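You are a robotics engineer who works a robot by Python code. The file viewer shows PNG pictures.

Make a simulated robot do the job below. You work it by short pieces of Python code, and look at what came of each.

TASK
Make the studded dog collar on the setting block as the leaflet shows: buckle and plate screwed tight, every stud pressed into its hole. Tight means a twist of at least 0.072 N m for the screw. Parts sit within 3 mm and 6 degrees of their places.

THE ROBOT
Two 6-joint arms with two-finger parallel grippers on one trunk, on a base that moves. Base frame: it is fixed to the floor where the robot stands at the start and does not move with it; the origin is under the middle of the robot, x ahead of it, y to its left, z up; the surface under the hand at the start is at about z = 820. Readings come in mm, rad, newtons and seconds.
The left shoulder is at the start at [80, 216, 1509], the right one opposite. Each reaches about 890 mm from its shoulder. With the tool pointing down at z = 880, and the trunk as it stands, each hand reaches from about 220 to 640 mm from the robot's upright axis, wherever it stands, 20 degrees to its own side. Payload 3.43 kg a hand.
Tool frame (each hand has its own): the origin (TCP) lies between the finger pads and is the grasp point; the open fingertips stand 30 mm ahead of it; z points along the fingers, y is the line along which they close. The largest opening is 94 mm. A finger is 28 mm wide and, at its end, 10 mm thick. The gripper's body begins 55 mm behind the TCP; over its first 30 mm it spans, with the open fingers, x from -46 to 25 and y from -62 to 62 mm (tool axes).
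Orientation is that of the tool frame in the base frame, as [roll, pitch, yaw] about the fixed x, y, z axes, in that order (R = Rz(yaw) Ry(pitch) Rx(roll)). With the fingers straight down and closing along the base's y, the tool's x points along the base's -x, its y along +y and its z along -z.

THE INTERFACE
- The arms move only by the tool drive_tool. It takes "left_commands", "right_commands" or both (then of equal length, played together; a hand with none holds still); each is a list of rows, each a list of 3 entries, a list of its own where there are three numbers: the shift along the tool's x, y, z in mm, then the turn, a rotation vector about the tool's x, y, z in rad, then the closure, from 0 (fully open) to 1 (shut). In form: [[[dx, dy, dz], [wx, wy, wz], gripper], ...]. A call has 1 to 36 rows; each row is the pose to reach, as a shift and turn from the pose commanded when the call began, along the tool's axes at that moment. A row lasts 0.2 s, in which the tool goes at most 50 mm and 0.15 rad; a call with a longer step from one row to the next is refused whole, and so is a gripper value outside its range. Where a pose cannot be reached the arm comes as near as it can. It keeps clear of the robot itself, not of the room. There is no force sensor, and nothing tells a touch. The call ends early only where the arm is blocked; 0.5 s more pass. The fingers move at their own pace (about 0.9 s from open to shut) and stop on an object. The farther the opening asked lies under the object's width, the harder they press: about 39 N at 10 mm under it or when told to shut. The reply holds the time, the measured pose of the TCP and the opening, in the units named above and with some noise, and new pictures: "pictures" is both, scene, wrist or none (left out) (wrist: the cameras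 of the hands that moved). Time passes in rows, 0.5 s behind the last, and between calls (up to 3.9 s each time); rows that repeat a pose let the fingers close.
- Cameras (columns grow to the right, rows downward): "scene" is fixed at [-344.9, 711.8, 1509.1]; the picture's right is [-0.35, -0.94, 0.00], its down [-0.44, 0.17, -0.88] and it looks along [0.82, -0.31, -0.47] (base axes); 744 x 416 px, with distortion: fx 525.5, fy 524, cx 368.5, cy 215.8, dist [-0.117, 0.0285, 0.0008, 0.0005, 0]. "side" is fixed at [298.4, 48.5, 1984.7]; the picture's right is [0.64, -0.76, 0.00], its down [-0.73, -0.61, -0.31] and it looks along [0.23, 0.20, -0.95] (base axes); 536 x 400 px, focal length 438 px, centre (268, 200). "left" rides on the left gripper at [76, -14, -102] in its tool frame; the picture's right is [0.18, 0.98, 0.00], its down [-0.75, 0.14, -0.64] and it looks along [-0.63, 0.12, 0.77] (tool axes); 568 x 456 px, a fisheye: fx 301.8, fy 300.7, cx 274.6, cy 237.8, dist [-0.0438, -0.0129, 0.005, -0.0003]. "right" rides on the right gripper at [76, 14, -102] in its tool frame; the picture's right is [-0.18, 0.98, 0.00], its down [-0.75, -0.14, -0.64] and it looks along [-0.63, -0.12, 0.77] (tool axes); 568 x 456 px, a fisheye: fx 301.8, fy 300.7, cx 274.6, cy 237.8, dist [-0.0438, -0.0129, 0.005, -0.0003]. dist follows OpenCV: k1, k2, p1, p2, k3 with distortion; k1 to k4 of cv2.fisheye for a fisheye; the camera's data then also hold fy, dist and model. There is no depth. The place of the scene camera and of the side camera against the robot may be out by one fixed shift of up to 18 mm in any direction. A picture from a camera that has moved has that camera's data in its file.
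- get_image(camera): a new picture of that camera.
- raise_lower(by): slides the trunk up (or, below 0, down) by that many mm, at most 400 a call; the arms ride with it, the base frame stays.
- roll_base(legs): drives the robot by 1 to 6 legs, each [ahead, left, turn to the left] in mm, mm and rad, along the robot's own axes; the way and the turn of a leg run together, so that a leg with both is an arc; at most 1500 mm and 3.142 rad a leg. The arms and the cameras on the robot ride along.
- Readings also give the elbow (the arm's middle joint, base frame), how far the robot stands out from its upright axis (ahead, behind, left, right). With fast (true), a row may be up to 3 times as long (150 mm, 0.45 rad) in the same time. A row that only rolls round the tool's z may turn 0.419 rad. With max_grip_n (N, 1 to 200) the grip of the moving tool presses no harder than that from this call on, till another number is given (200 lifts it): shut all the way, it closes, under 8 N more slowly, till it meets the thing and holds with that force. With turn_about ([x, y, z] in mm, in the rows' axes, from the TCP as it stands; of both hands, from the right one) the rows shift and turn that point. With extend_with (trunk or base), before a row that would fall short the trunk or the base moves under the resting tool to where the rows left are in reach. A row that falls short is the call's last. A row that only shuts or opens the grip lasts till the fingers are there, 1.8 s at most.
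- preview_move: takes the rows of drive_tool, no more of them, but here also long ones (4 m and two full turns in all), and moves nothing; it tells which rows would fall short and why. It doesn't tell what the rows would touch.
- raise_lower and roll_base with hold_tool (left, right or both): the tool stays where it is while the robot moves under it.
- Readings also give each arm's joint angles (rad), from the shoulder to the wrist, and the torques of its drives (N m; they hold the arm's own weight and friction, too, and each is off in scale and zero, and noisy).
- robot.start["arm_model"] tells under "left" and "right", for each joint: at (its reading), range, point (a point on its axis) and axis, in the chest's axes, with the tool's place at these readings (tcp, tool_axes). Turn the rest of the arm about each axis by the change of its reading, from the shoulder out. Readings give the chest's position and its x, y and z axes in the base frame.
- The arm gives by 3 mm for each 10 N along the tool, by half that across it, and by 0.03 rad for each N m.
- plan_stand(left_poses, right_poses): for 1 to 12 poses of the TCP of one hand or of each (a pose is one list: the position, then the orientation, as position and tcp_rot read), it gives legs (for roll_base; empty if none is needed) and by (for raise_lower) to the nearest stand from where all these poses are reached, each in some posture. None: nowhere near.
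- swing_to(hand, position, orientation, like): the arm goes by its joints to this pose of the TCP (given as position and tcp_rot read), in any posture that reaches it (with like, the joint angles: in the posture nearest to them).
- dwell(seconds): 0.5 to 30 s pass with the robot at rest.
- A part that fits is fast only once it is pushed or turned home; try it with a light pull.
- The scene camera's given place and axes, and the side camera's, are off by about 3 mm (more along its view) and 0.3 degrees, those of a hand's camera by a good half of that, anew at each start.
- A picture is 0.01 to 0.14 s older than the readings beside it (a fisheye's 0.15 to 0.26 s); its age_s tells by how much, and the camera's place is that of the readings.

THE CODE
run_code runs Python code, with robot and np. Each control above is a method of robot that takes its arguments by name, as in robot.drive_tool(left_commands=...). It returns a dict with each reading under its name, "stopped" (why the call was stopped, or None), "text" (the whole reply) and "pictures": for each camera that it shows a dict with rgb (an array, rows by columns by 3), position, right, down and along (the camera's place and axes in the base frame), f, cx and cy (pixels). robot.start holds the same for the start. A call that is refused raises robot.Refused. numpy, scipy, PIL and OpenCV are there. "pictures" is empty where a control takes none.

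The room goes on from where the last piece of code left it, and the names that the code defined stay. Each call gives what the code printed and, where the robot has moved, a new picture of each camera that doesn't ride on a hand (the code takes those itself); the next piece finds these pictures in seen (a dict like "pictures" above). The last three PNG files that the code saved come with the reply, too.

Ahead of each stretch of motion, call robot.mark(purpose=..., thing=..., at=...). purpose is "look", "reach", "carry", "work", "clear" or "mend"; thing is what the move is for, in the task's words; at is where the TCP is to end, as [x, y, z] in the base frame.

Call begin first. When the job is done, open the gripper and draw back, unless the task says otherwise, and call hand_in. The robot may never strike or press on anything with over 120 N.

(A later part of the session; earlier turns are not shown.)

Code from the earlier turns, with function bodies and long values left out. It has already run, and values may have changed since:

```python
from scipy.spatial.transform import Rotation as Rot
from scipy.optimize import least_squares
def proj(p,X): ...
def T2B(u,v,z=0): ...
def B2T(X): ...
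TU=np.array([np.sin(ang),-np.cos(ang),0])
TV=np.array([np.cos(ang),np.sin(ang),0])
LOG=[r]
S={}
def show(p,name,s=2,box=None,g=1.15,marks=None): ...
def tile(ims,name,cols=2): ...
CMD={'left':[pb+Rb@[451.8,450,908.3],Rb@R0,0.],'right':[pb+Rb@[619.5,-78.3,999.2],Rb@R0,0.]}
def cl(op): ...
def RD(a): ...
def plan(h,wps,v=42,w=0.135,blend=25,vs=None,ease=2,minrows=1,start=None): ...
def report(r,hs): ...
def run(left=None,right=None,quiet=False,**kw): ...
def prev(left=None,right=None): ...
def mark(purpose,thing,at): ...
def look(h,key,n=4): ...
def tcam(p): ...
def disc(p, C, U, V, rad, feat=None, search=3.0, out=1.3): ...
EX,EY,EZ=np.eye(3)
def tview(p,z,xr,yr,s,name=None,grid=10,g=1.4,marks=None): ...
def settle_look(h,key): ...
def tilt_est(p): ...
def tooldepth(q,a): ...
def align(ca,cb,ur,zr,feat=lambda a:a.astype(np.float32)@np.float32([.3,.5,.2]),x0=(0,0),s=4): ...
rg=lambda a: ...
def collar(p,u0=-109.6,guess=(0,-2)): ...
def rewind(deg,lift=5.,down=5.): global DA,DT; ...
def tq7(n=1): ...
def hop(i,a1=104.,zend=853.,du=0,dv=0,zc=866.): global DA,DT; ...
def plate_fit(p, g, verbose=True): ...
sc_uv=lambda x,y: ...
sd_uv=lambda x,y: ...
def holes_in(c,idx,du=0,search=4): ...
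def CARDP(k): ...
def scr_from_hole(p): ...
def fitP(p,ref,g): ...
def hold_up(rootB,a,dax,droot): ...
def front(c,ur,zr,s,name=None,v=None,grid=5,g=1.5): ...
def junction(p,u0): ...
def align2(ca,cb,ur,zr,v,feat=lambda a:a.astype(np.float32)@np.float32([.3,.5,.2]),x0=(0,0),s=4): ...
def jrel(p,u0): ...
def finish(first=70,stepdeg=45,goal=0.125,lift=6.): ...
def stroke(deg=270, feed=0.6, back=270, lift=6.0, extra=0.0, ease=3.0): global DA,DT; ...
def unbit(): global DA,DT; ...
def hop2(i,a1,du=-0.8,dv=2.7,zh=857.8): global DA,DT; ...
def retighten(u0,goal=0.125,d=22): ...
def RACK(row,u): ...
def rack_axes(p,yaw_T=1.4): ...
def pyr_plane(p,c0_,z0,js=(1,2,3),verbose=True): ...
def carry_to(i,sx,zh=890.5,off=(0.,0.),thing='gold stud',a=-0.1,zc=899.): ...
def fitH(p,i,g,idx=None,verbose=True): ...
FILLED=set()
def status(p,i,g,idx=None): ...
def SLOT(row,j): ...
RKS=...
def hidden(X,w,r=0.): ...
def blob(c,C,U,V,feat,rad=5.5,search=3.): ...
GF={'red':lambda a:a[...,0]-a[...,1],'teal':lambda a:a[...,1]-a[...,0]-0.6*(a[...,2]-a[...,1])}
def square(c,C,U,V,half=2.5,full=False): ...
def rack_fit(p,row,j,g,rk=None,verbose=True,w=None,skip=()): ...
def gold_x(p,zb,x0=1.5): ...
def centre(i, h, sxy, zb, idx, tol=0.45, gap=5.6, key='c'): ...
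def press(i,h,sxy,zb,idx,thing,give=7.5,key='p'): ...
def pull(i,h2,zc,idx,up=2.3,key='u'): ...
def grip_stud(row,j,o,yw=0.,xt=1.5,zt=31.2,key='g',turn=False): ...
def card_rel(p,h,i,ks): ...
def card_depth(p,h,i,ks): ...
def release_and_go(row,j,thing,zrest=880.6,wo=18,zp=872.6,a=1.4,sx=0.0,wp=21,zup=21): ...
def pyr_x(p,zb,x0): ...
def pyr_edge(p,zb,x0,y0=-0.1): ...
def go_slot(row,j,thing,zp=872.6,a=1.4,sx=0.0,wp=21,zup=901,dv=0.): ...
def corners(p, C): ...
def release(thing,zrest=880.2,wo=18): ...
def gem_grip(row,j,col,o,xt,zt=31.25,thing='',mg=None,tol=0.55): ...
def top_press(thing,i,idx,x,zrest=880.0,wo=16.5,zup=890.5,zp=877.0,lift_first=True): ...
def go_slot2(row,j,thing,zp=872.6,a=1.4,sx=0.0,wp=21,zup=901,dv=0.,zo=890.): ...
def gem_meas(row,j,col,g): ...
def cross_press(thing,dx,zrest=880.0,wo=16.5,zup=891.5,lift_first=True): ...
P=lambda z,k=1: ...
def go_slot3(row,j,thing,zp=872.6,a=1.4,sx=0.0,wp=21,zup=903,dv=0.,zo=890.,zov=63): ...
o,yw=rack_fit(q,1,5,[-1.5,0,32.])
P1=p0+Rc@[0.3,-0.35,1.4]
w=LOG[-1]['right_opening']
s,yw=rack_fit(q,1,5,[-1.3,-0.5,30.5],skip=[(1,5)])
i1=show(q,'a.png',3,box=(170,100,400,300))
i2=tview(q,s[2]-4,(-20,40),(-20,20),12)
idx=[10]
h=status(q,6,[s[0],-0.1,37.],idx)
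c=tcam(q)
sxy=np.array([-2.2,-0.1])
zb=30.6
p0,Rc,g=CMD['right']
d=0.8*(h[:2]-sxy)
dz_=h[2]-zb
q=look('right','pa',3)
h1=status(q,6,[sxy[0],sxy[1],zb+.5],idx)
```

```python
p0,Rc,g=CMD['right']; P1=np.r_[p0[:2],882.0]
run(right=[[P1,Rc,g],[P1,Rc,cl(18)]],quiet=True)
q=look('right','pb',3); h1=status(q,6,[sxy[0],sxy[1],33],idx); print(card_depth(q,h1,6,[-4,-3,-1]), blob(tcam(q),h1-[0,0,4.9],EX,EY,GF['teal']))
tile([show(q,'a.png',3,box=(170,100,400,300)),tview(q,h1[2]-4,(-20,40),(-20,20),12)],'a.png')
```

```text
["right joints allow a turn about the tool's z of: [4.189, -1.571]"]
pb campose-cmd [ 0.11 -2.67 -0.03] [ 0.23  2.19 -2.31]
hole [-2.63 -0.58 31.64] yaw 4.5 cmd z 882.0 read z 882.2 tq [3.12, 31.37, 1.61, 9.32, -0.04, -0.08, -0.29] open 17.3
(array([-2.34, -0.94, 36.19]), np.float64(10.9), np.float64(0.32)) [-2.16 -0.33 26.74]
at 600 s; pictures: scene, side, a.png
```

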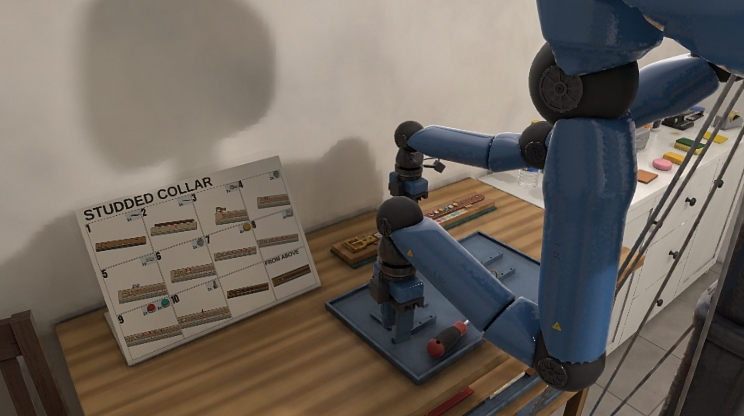

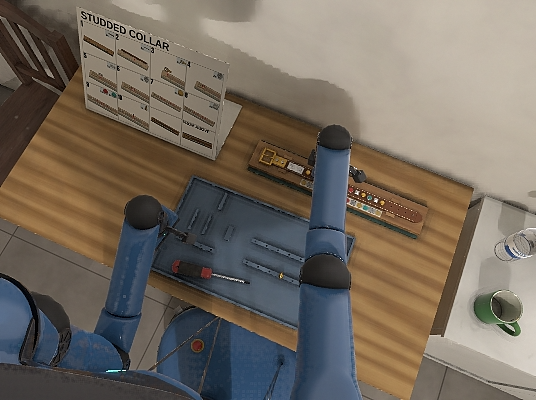

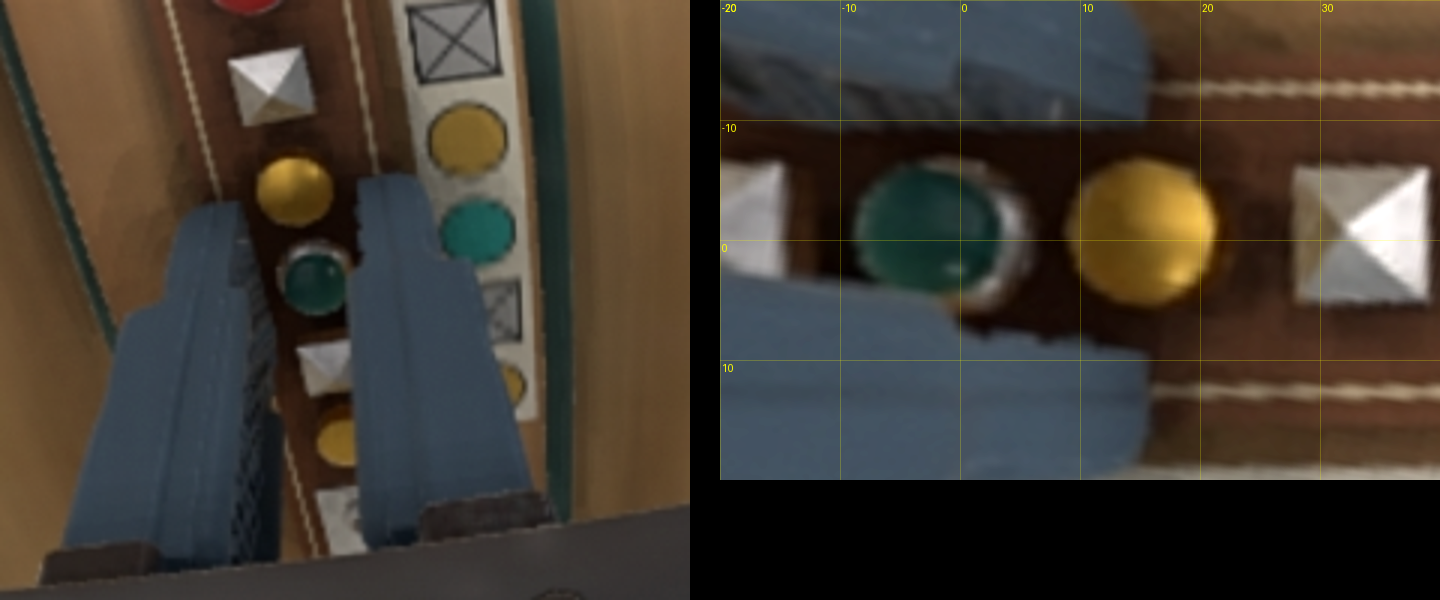

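```python
p0,Rc,g=CMD['right']; zup=891.5; wo=18
P=lambda z,k=0:np.r_[(p0+Rc@[k*-3.8,k*-0.3,0])[:2],z]
mark('work','teal gem stud',P(886,1))
Rz=lambda a:Rc@Rot.from_rotvec([0,0,a]).as_matrix()
rows=[[P(886,0),Rc,g],[P(zup,1),Rc,g]]+[[P(zup,1),Rz(a*np.pi/2),cl(wo*(1-a))] for a in(0.13,0.38,0.63,0.87,1.0)]
run(right=rows,quiet=True); q=look('right','xa',3); c=tcam(q)
pp=[square(c,np.array([0.5,y,37.]),EX,EY,3.) for y in(18,-36)]; print(pp,LOG[-1]['right_opening'])
tile([show(q,'a.png',1.5),tview(q,37,(-30,50),(-50,50),7)],'a.png')
```

```text
["right joints allow a turn about the tool's z of: [2.618, -3.142]"]
xa campose-cmd [-0.82 -1.25  0.08] [-2.49 -4.42 -2.44]
[array([ 1.1 , 17.34, 37.  ]), array([  1.36, -36.39,  37.  ])] 0.0
at 603 s; pictures: scene, side, a.png
```

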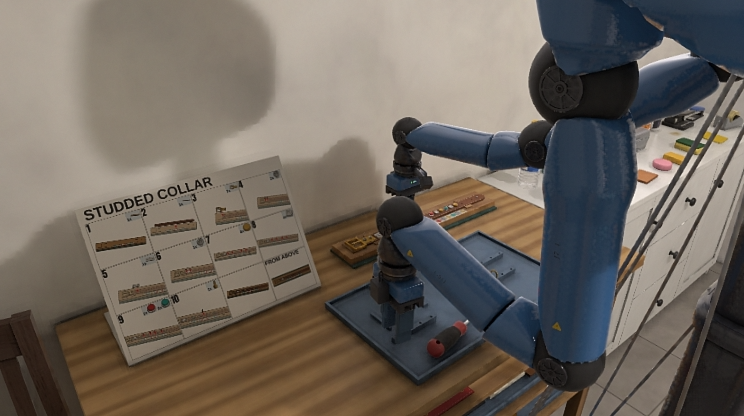

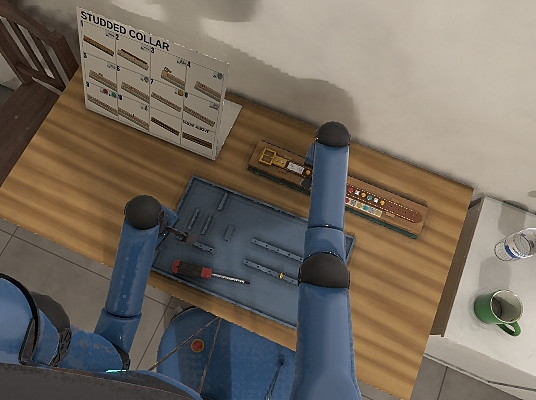

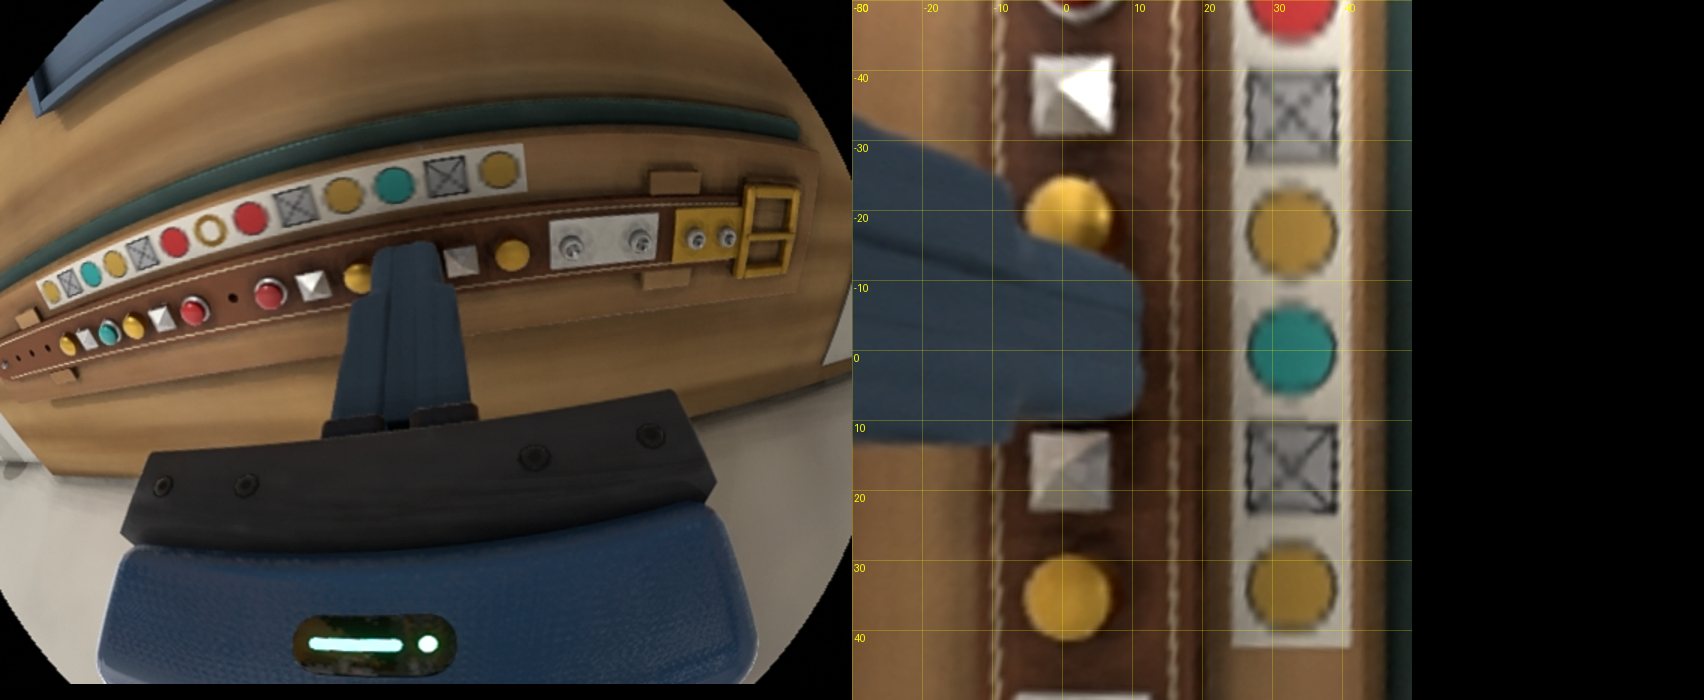

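```python
p0,Rc,g=CMD['right']; P=lambda z,k=1:np.r_[(p0+k*(Rc@[0.3,-0.4,0]))[:2],z]
run(right=[[P(z),Rc,1.0] for z in(889.5,887,884,880.5,877.0)],quiet=True)
q=look('right','xb'); report(LOG[-1],['right'])
c=tcam(q)
print([square(c,np.array([0.5,y,32.3]),EX,EY,2.5) for y in(18,-36)])
tile([show(q,'a.png',1.5),tview(q,32.3,(-30,50),(-50,50),7)],'a.png')
```

```text
["right joints allow a turn about the tool's z of: [2.618, -3.142]"]
xb campose-cmd [-1.73 -0.16 11.  ] [ 3.67 -1.37 -1.97]
right t 603.8 cmd [ 12.33 757.29 877.  ] err [-0.98  1.24 10.  ] mrad [ 2.99 -3.6  -2.14] open 0.0 q [-0.29, 0.791, 0.0, 0.724, -0.003, -1.515, 0.293] tq [3.77, 18.84, 1.12, 4.29, 0.14, 0.7, -0.29] chest 1373.7 
[array([ 1.99, 17.05, 32.3 ]), array([  2.18, -36.76,  32.3 ])]
at 604 s; pictures: scene, side, a.png
```

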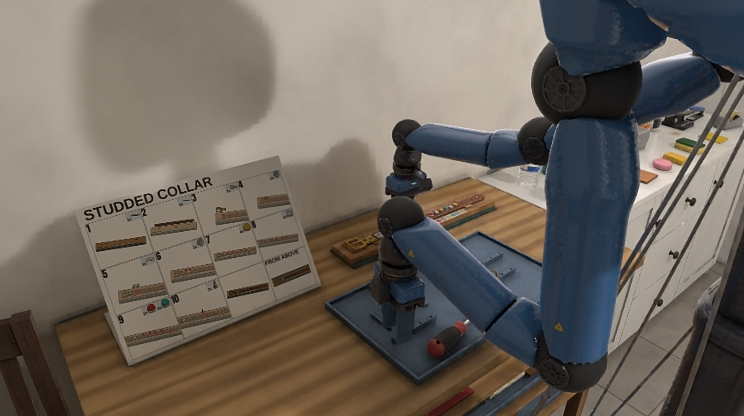

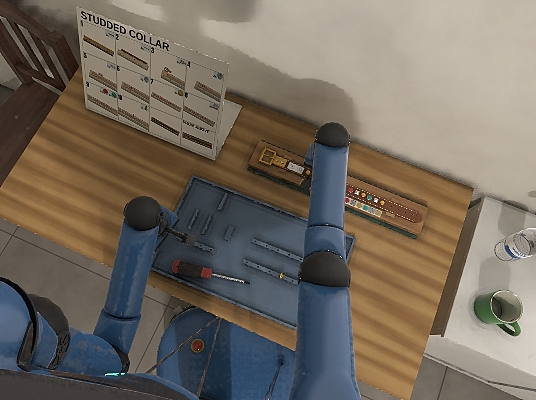

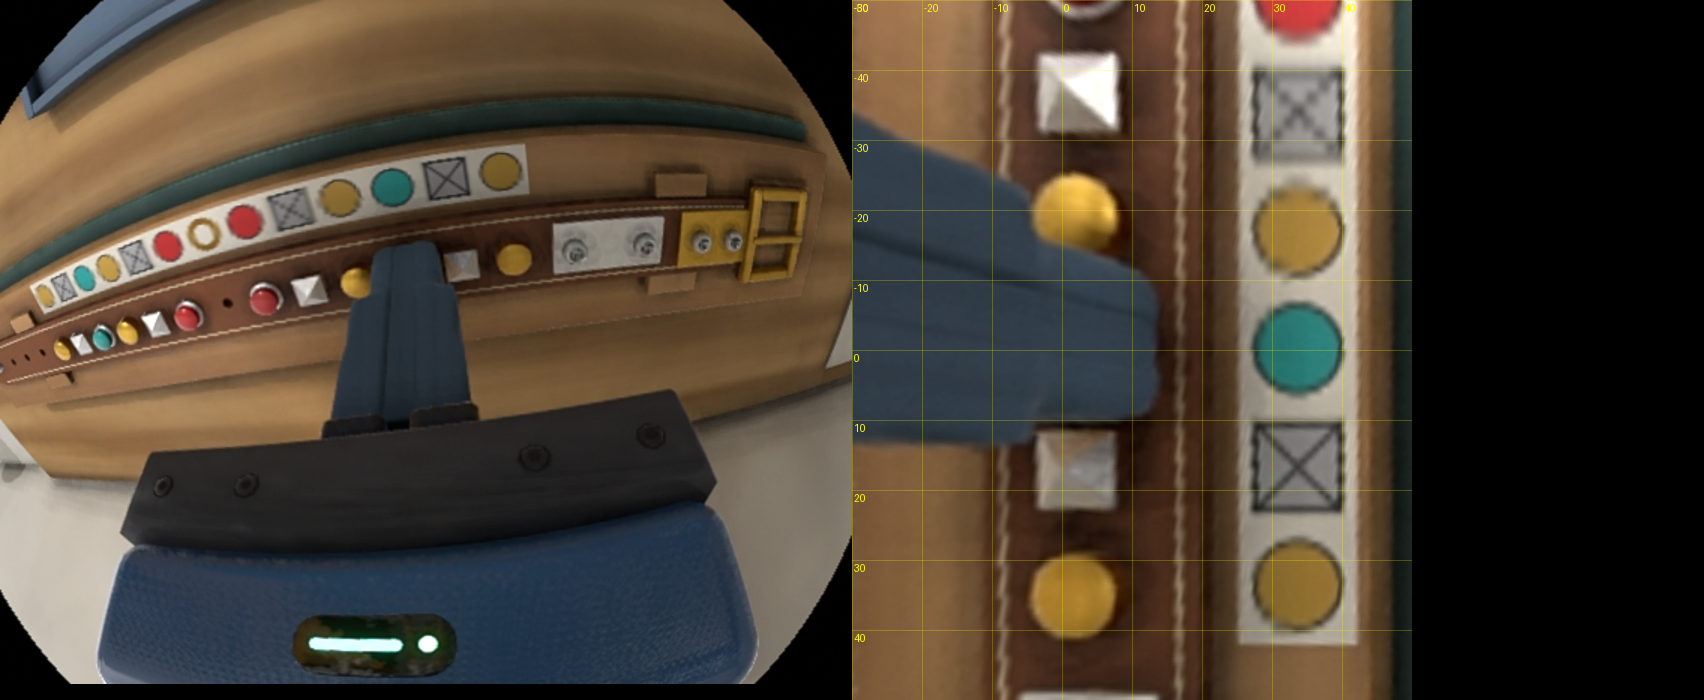

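```python
ims=[]
for key,box in(('r04',(360,205,430,275)),('r12',(225,90,305,170)),('r11',(205,30,285,110)),('r14',(245,205,315,275))):
    ims.append(show(S[key],'a.png',9,box=box))
tile(ims,'b.png')
print([k for k in S])
```

```text
['L1', 'R1', 'L2', 'R2', 'R3', 'R4', 'R5', 'R6', 'R6b', 'R7', 'R8', 'R9', 'R10', 'R11', 'R12', 'L3', 'L4', 'L5', 'L6', 'L7', 'L8', 'L9', 'L10', 'L11', 'L12', 'L13', 'L14', 'L15', 'L16', 'L17', 'R13', 'L18', 'L19', 'L20', 'L21', 'L22', 'L23', 'L24', 'L25', 'L26', 'L27', 'L28', 'L29', 'R14', 'R15', 'L30', 'L31', 'R16', 'Ld0', 'Rd0', 'Ld1', 'Rd1', 'Ld2', 'Rd2', 'Ld3', 'Rd3', 'Ld4', 'Rd4', 'Ld5', 'Rd5', 'Ld6', 'Rd6', 'Ld7', 'Rd7', 'Ld8', 'Rd8', 'k0', 'k1', 'm0', 'm0r', 'm1', 'm2', 'm3', 'm4', 'm5', 'm6', 'P1', 'Rpk', 'sc_pk', 'sd_pk', 'B1', 'B2', 'B3', 'Rpk2', 'sd_pk2', 'B4', 'P2', 'Rpk3', 'sd_pk3', 'P3', 'P4', 'P5', 'P6', 'P7', 'P8', 'P9', 'S3a', 'S3b', 'S3c', 'S3d', 'S3e', 'S4a', 'S4b', 'S4c', 'S4d', 'S4e', 'Rpk4', 'G1', 'G1r', 'G2', 'G3r', 'G3', 'sc_g3', 'G5r', 'G6', 'O1', 'O1r', 'Le0', 'Re0', 'Le1', 'Re1', 'e2', 'e3', 'e4', 'e5', 'e6', 'e7', 'e8', 'e9', 'Lf0', 'Rf0', 'Lf1', 'Rf1', 'f2', 'f3', 'f4', 'f5', 'f6', 'f8', 'Lg0', 'Rg0', 'Lg1', 'Rg1', 'Lg2', 'Rg2', 'Lg3', 'Rg3', 'g4', 'H1', 'H2', 'H3', 'H4', 'D0a', 'H5', 'H6', 'D0b', 'D0c', 'D0e', 'D0f', 'D0g', 'D0h', 'D0i', 'D0j', 'D0k', 'D0l', 'rel', 'D0rel', 'D1a', 'D1b', 'D1c', 'D1d', 'D1ea', 'D1eb', 'D1f', 'D1rel', 'D2a', 'D2b', 'D2c', 'D2ea', 'D2eb', 'D2f', 'D2g', 'D2h', 'D2i', 'D2rel', 'D3a', 'D3b', 'D3c', 'D3d', 'D3e', 'D3f', 'D3g', 'D3rel', 'Y0a', 'Y0b', 'Y0c', 'Y0d', 'Y0e', 'Y0f', 'p5c', 'p5d', 'r04', 'g04', 'h8', 'pa', 'pb', 'r05', 'g05', 'h12', 'p12a', 'p12b', 'p12c', 'p12e', 'p12f', 'r06', 'r06b', 'g06', 'h15', 'pc', 'r11', 'r11b', 'g11', 'h9', 'r12', 'last', 'gb', 'g', 'h11', 'pa2',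 'tpa', 'tpb', 'tp9', 'r14', 'h14', 'c', 'xa', 'xb', 'r15', 'h6']
at 604 s; pictures: a.png, b.png
```

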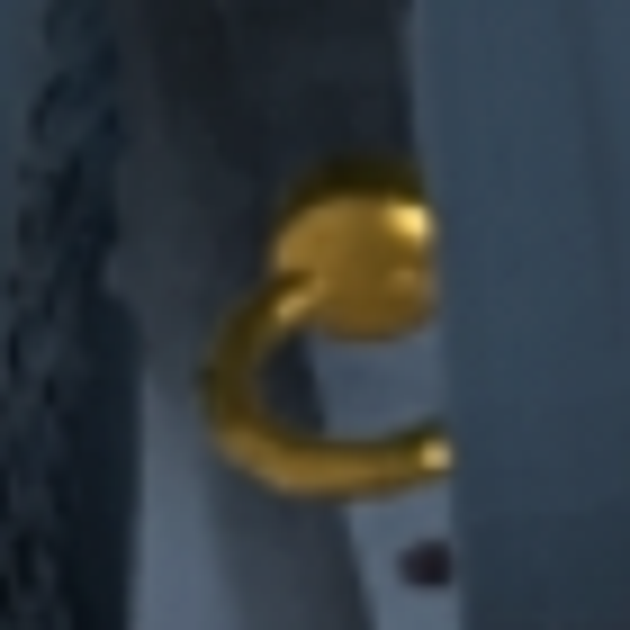

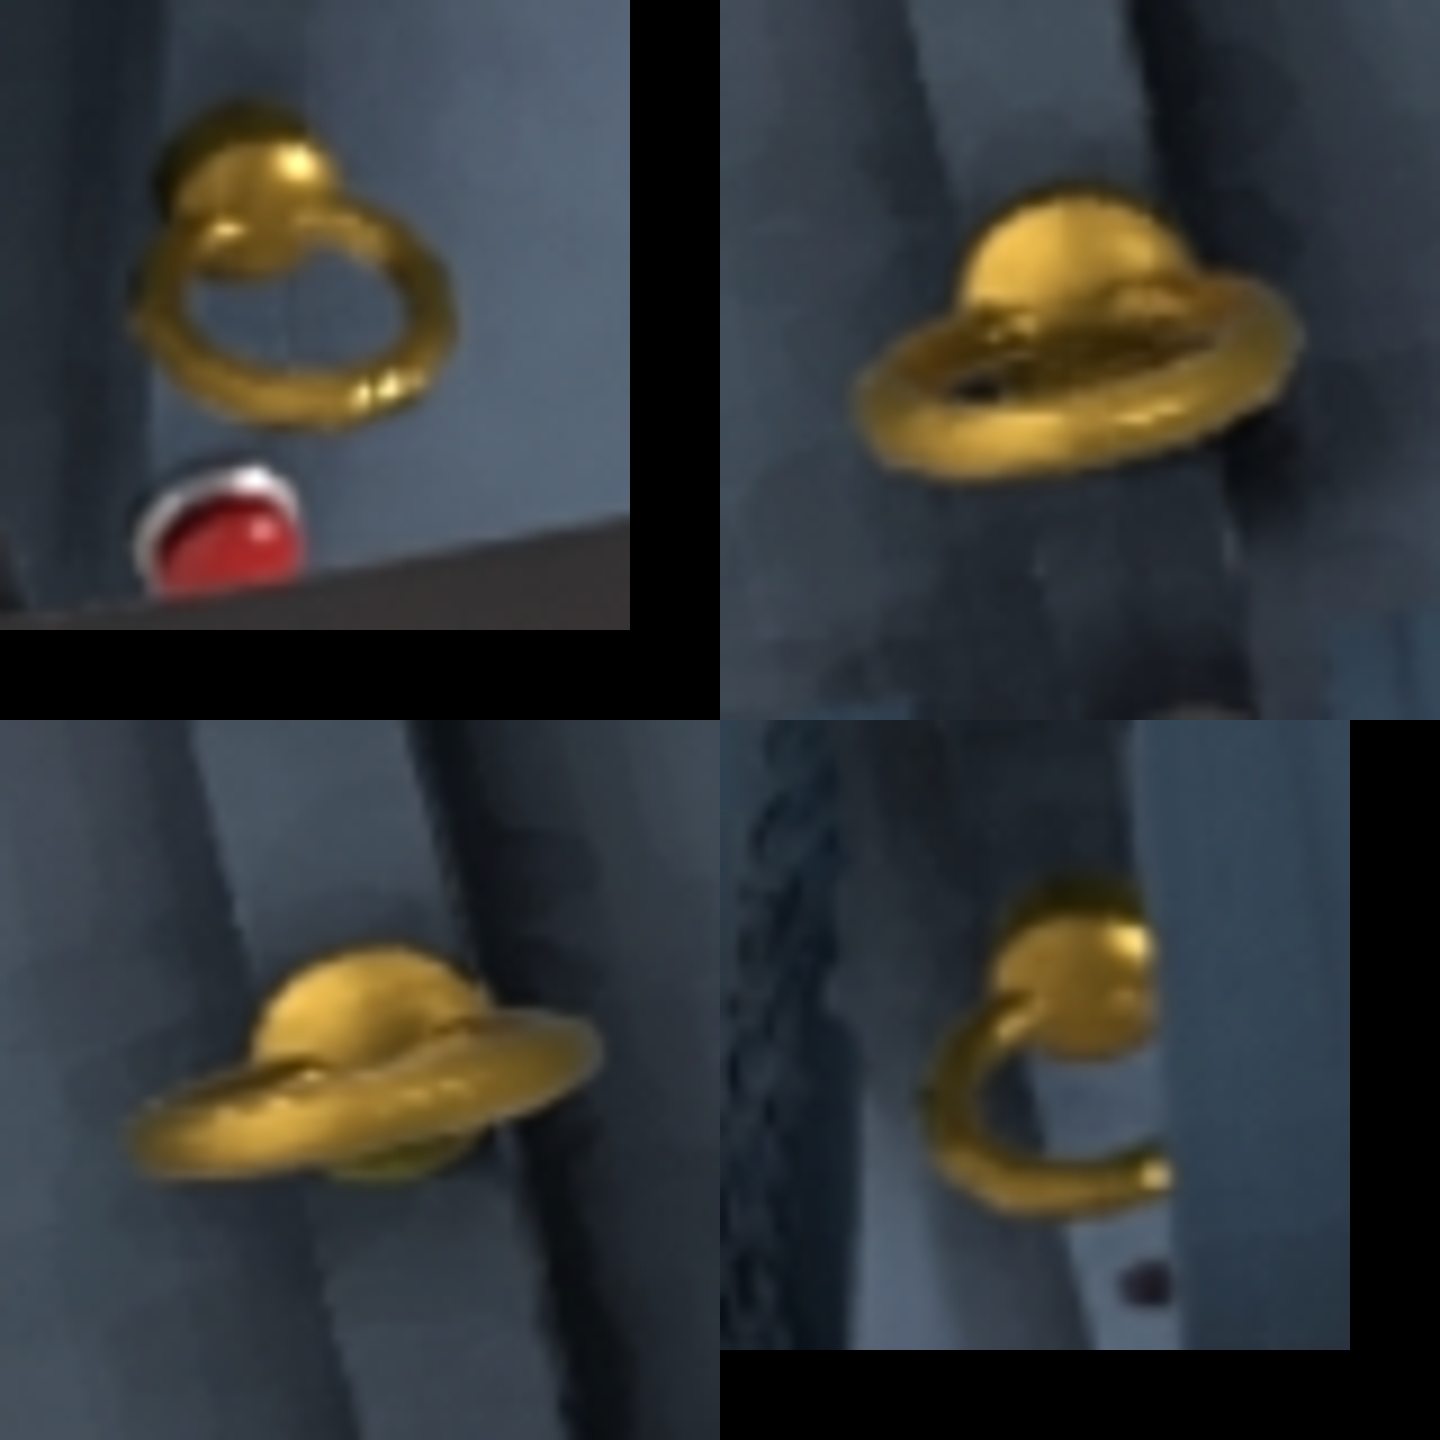

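```python
FILLED.add(6)
def cross_fit(p,i,g,verbose=True,ks=(5,8,12,15),gems=((6,'teal'),(9,'red'),(11,'red'),(14,'teal'))):
    # hand turned across the strap: the strap runs along the tool's -y
    c=tcam(p); n=tilt_est(p); x=np.r_[g,0.]
    def fr(x):
        U=np.array([x[3],-1,0.]); U-=n*(U@n); U/=np.linalg.norm(U); return U,np.cross(n,U)
    for it in range(2):
        U,V=fr(x); ob=[]
        for k in ks:
            C=x[:3]+18*(k-i)*U-4*n
            if abs(k-i)>5 or hidden(C,p['read']['right_opening'],6): continue
            D=square(c,C,U,V,3.2 if it==0 else 2.)
            if D is not None: ob.append((k,4.,proj(c,D),.12))
        for k,col in gems:
            C=x[:3]+18*(k-i)*U-4.9*n
            if k==i or abs(k-i)>5 or hidden(C,p['read']['right_opening'],6): continue
            D=blob(c,C,U,V,GF[col])
            if D is not None: ob.append((k,4.9,proj(c,D),.35))
        def f(x):
            U,V=fr(x); return np.ravel([(proj(c,x[:3]+18*(k-i)*U-z*n)-uv)/s for k,z,uv,s in ob])
        s=least_squares(f,x,loss='soft_l1',x_scale=[1,1,1,.003]); x=s.x
    if verbose: print('cross',x[:3].round(2),'yaw %.1f'%(1000*x[3]),[(o[0],(r*o[3]).round(1).tolist()) for o,r in zip(ob,s.fun.reshape(-1,2))])
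    return x[:3],x[3]
print(RD(-90.1)-CMD['right'][1], tilt_est(S['xb']))
cross_fit(S['xb'],6,[1.8,-0.9,36.5]); cross_fit(S['xa'],6,[1.1,-0.5,41.5])
p0,Rc,g=CMD['right']; tg=T2B(17.9,467.7,878.8)
mark('reach','ring stud',tg)
pl=plan('right',[(np.r_[p0[:2],890],None,None),(np.r_[p0[:2],904],None,None),(np.r_[tg[:2],902],RD(-88.6),cl(22)),(tg,RD(-88.6),cl(22))],blend=[2,6,7],vs=[9,13,42,11])
rr=prev(right=pl); assert 'every row' in rr['text']
run(right=pl)
q=settle_look('right','r13')
tile([show(q,'a.png',1.5),tview(q,39.5,(-30,40),(-75,75),4.5),show(q,'a.png',4,box=(200,120,360,270))],'a.png')
```

```text
[[ 0.  0. -0.]
 [ 0. -0. -0.]
 [-0.  0.  0.]] [0. 0. 1.]
cross [ 1.91 -0.93 36.55] yaw 2.8 [(5, [0.0, 0.0]), (8, [-0.1, 0.0]), (9, [0.5, -0.6]), (11, [0.4, 0.1])]
cross [ 0.98 -0.64 41.39] yaw 2.8 [(5, [0.0, -0.0]), (8, [-0.2, 0.0]), (9, [0.6, -0.6]), (11, [0.5, -0.0])]
preview 13 rows: every row is in reach
right t 606.9 cmd [ 17.9 467.7 878.8] err [-1.26  0.15  1.8 ] mrad [-2.04  1.54  1.69] open 21.0 q [-0.524, -0.061, 0.0, 1.984, 0.002, -1.925, 0.496] tq [3.41, 11.63, 0.72, 9.98, 0.0, -0.01, -0.23] chest 1373.3 
["right joints allow a turn about the tool's z of: [2.443, -3.491]"]
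r13 campose-cmd [-0.75 -0.47  1.97] [1.09 0.75 1.68]
at 607 s; pictures: scene, side, a.png
```

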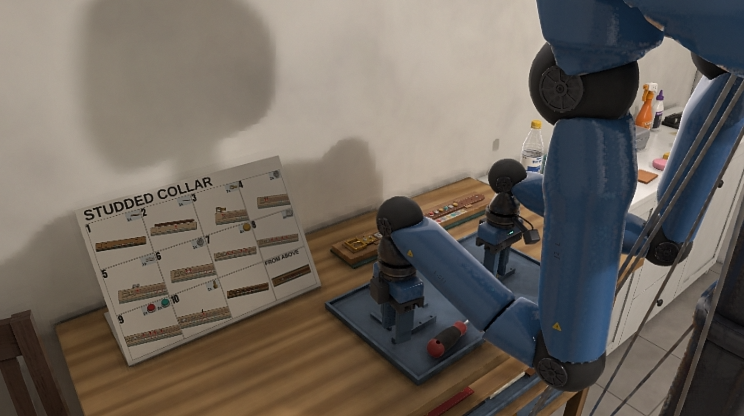

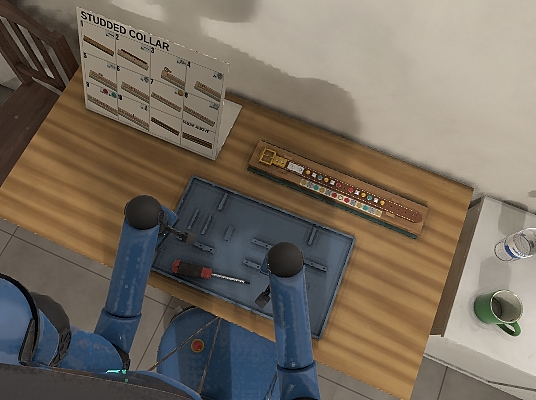

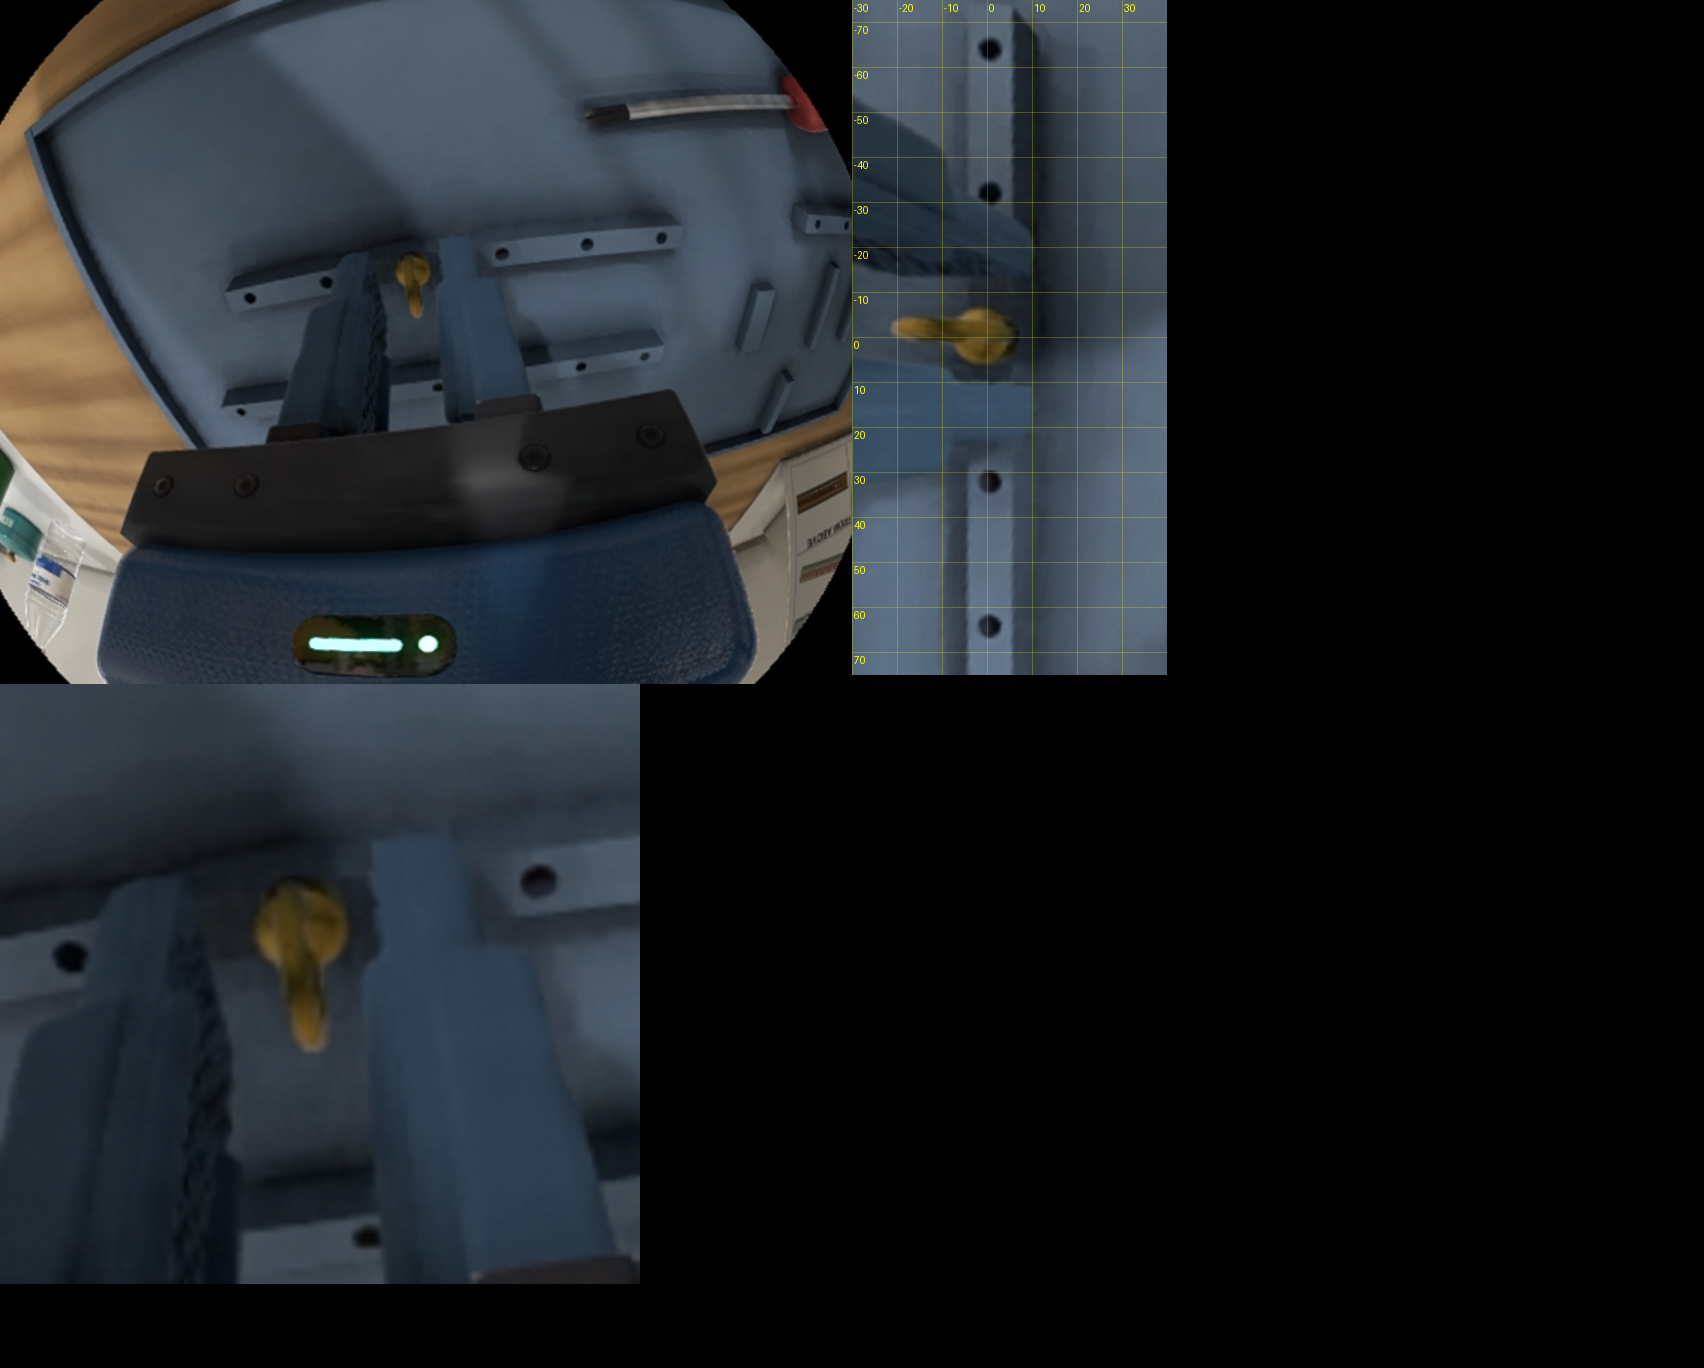

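```python
def ring_fit(p,g,js=(0,1,2,5)):
    c=tcam(p); n=tilt_est(p); x=np.r_[g,0.]
    def fr(x):
        U=np.array([x[3],-1,0.]); U-=n*(U@n); U/=np.linalg.norm(U); return U,np.cross(n,U)
    for it in range(2):
        U,V=fr(x); ob=[]
        for j in js:
            D=disc(c,x[:3]+32*(j-3)*U,U,V,2.5,lambda a:-a[...,2],search=3. if it==0 else 1.)
            if D is not None: ob.append((j,proj(c,D)))
        f=lambda x:np.ravel([proj(c,x[:3]+32*(j-3)*fr(x)[0])-uv for j,uv in ob])
        s=least_squares(f,x,x_scale=[1,1,1,.003]); x=s.x
    print('ring rack',x[:3].round(2),'yaw %.1f'%(1000*x[3]),[o[0] for o in ob],s.fun.round(2)); return x[:3],x[3]
o,yw=ring_fit(q,[0.5,0,39.5])
tile([tview(q,o[2]-4,(-25,15),(-12,12),22,grid=2,g=1.8)],'a.png',1)
```

```text
ring rack [ 0.7  -0.03 39.35] yaw 1.0 [0, 1, 2, 5] [-0.11 -0.1  -0.07 -0.05  0.23  0.18 -0.1  -0.04]
at 607 s; pictures: a.png
```

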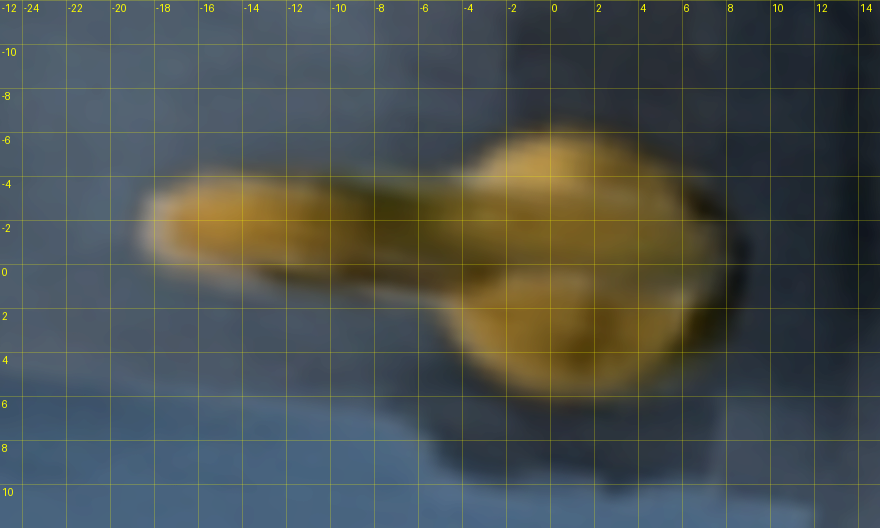

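```python
p0,Rc,g=CMD['right']
run(right=[[p0,Rc,1.0]],quiet=True,max_grip_n=200)
q=settle_look('right','g13'); w=LOG[-1]['right_opening']; sr,yw=ring_fit(q,o,js=(0,1,2,4,5)); print('opening',w,LOG[-1]['right_joint torques'])
i1=show(q,'a.png',4,box=(200,120,360,270))
assert 1.0<w<4.5
zh=880.7+(sr[2]-0.3+6+1.3-30.3); tg=T2B(84.9,756.2+sr[0]-0.3,zh); c0=B2T(p0)
mark('carry','ring stud',tg-[0,0,7])
pl=plan('right',[(np.r_[p0[:2],896.],None,None),(T2B(c0[0]+8,c0[1]+36,903.),None,None),(np.r_[tg[:2],915.],RD(-90.1),None),(tg,RD(-90.1),None)],blend=[5,15,8],vs=[10,25,42,10])
rr=prev(right=pl); assert 'every row' in rr['text']
run(right=pl)
q=settle_look('right','h10'); h,yw=cross_fit(q,10,[sr[0],0,sr[2]+7])
tile([i1,show(q,'a.png',1.5),show(q,'a.png',4,box=(200,120,360,270))],'a.png')
```

```text
["right joints allow a turn about the tool's z of: [2.443, -3.491]"]
g13 campose-cmd [-0.71 -0.39  1.66] [0.92 0.67 1.68]
ring rack [ 0.57  0.04 39.2 ] yaw 1.2 [0, 1, 2, 4, 5] [-0.11 -0.08 -0.01 -0.01  0.17  0.11 -0.02  0.   -0.06 -0.03]
opening 3.3 [3.17, 12.79, 0.6, 9.55, 0.02, -0.15, -0.29]
preview 13 rows: every row is in reach
right t 611.6 cmd [ 84.9  756.47 896.6 ] err [-2.59  1.24 -0.6 ] mrad [-3.   -4.59  1.87] open 3.3 q [-0.173, 0.698, 0.0, 0.934, -0.005, -1.634, 0.171] tq [2.45, 28.21, 1.21, 9.73, 0.02, -0.01, -0.23] chest 1372.6 
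["right joints allow a turn about the tool's z of: [2.793, -3.142]"]
h10 campose-cmd [-3.14  0.12  0.6 ] [-0.82 -4.71  2.48]
cross [ 1.68 -1.99 46.58] yaw 7.1 [(5, [-0.1, -0.0]), (8, [0.1, 0.0]), (12, [0.1, -0.0]), (15, [-0.3, 0.0]), (6, [-0.3, -0.0]), (14, [0.4, 0.3])]
at 612 s; pictures: scene, side, a.png
```

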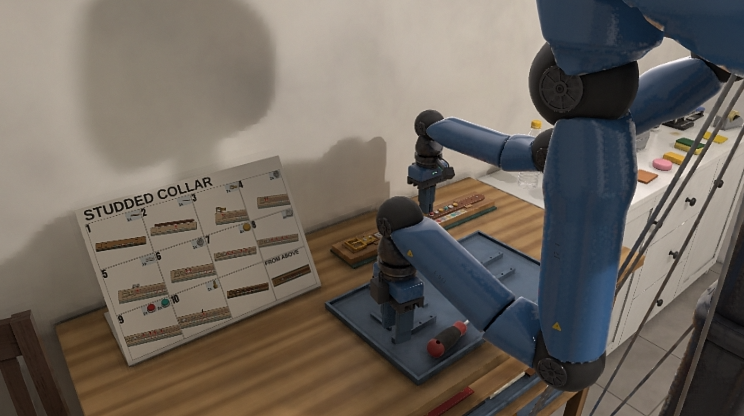

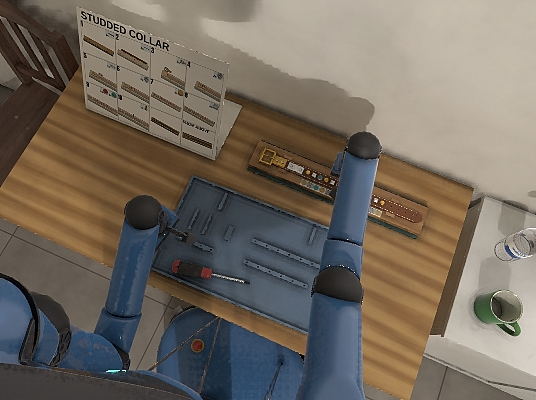

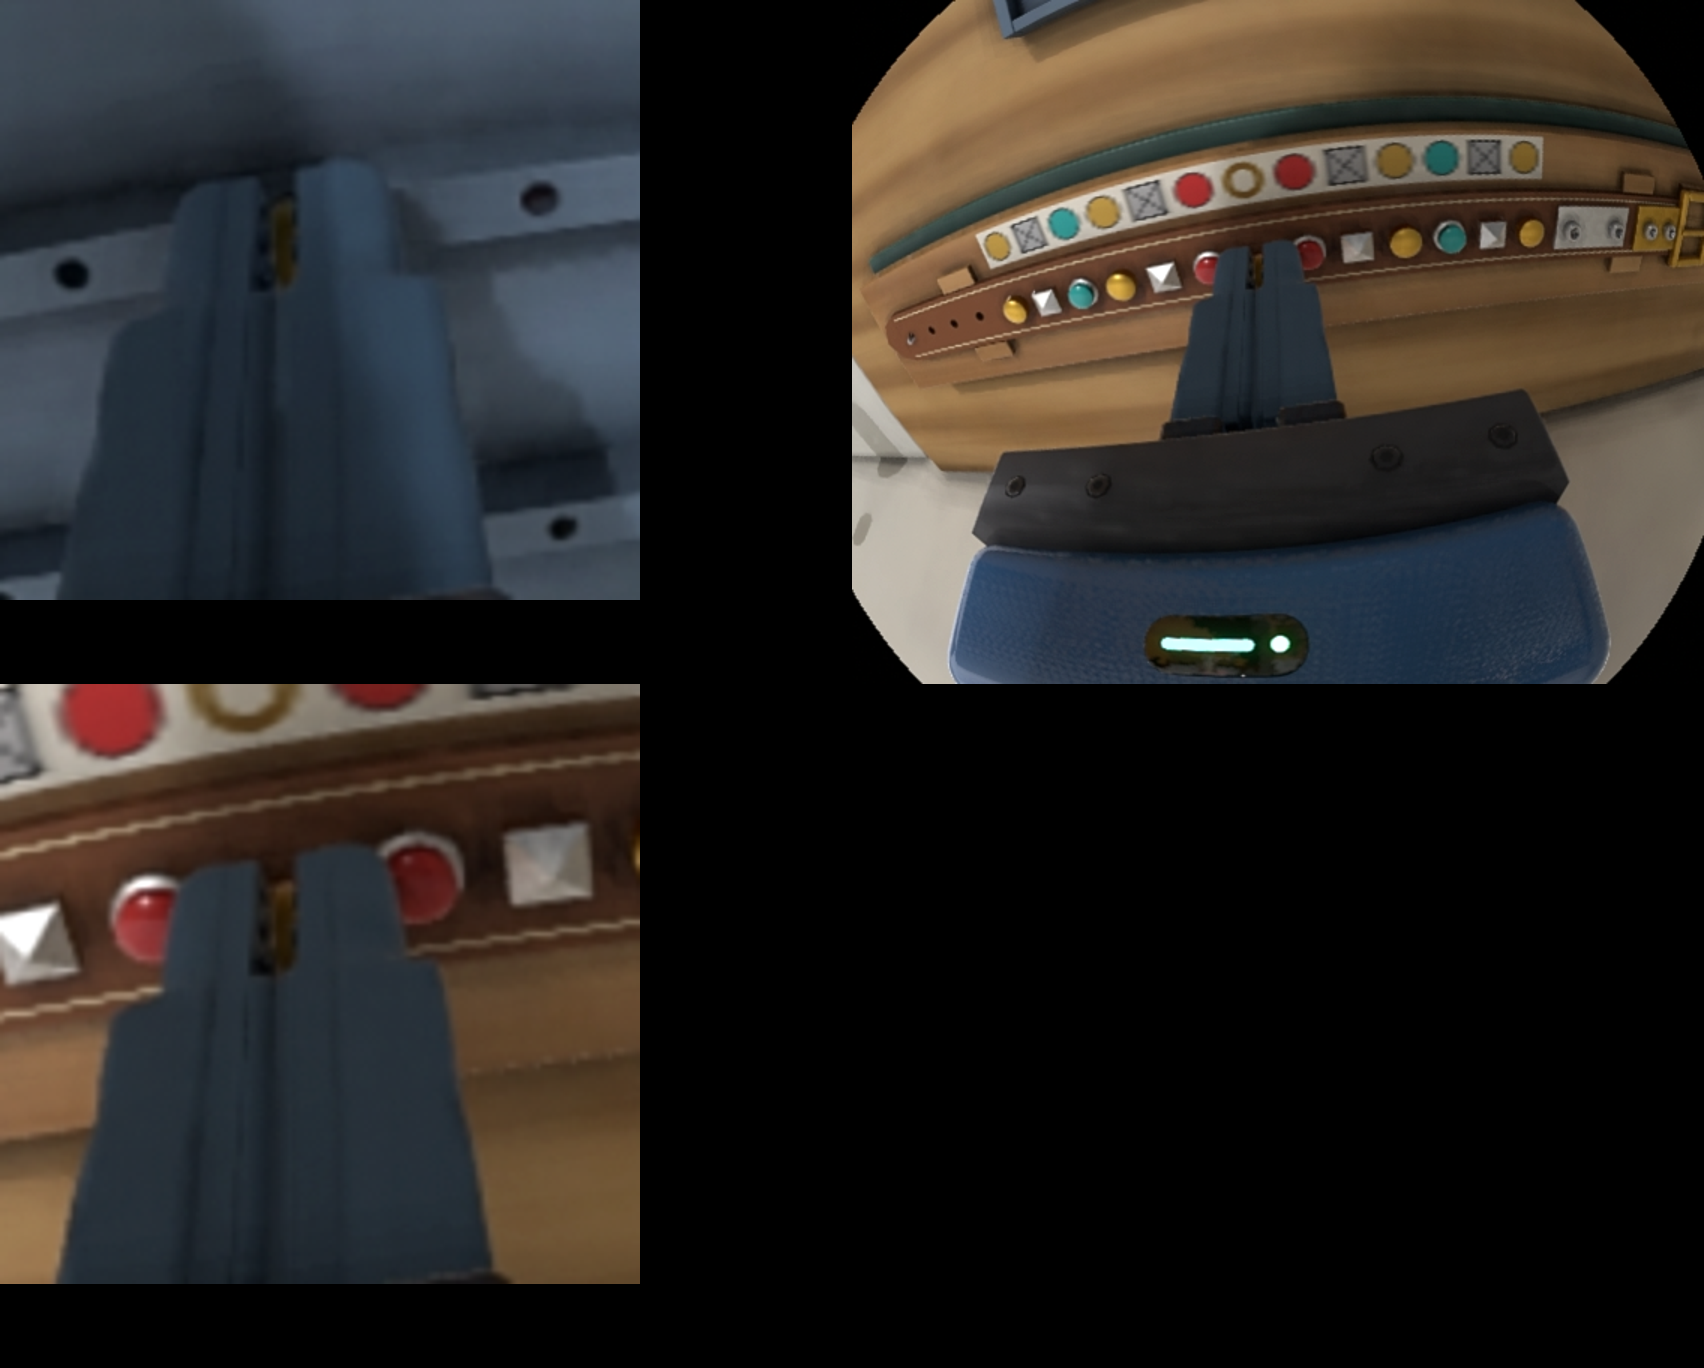

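```python
sxy=np.array([0.65,-0.08]); zb=38.95
def rstat(key,g):
    q=look('right',key,3); h,yw=cross_fit(q,10,g); r=LOG[-1]
    print('   cmd z %.1f'%CMD['right'][0][2],'read z',r['right_position'][2],'tq',r['right_joint torques'],'open',r['right_opening']); return h
for it in range(2):
    d=np.r_[h[:2]-sxy,max(0,h[2]-(zb+6.7))]
    if np.linalg.norm(d[:2])<0.5: break
    p0,Rc,g=CMD['right']; k=0.85
    run(right=[[p0+Rc@[k*d[0],k*d[1],d[2]*.5],Rc,g],[p0+Rc@[k*d[0],k*d[1],d[2]],Rc,g]],quiet=True)
    h=rstat('c',[sxy[0],sxy[1],h[2]-d[2]])
```

```text
["right joints allow a turn about the tool's z of: [2.793, -3.142]"]
c campose-cmd [-3.04 -0.94  0.22] [-2.07 -3.2   2.17]
cross [ 0.58 -0.42 46.04] yaw 7.3 [(5, [-0.1, 0.0]), (8, [0.2, -0.0]), (12, [0.0, -0.0]), (15, [-0.1, 0.0]), (6, [-0.1, -0.1]), (9, [-0.9, -0.5]), (14, [0.5, 0.2])]
   cmd z 895.7 read z 894.9 tq [3.35, 28.92, 0.73, 10.11, -0.03, -0.16, -0.29] open 3.3
at 613 s; pictures: scene, side
```

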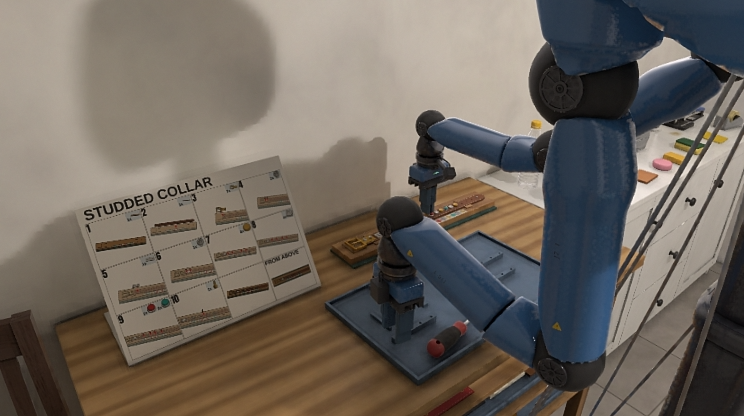

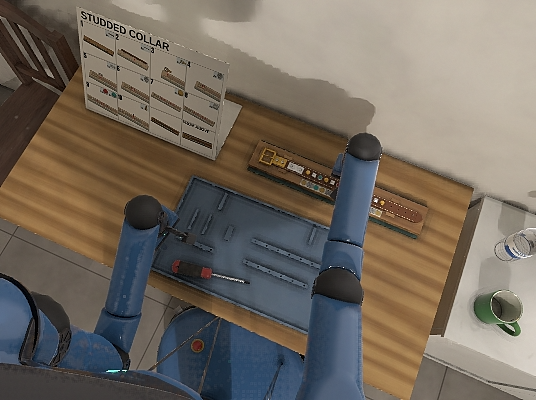

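```python
p0,Rc,g=CMD['right']; d=0.5*(h[:2]-sxy); dz_=h[2]-zb
mark('work','ring stud',p0-[0,0,dz_])
run(right=[[p0+Rc@[d[0],d[1],z],Rc,g] for z in(1.,dz_*.4,dz_*.7,dz_+0.8)],quiet=True)
h1=rstat('pa',[sxy[0],sxy[1],zb+1])
if h1[2]<zb+2.6:
    run(right=[[p0+Rc@[d[0],d[1],dz_+z],Rc,g] for z in(3.5,7,10.5)],quiet=True)
    h2=rstat('pb',[sxy[0],sxy[1],zb]); q=S['pb']
else: q=S['pa']
tile([show(q,'a.png',1.5),show(q,'a.png',4,box=(200,120,360,270))],'a.png')
```

```text
["right joints allow a turn about the tool's z of: [2.793, -3.142]"]
pa campose-cmd [-2.11 -0.32  5.42] [ 3.11 -4.63  2.46]
cross [ 1.    1.53 43.01] yaw 6.6 [(5, [-0.0, 0.0]), (8, [0.1, -0.0]), (12, [-0.0, 0.0]), (15, [-0.0, -0.0]), (6, [-0.2, -0.0]), (9, [-0.3, -0.3]), (14, [0.5, 0.3])]
   cmd z 887.8 read z 892.2 tq [2.96, 23.73, 0.89, 6.56, 0.02, -0.12, -0.38] open 3.3
at 614 s; pictures: scene, side, a.png
```

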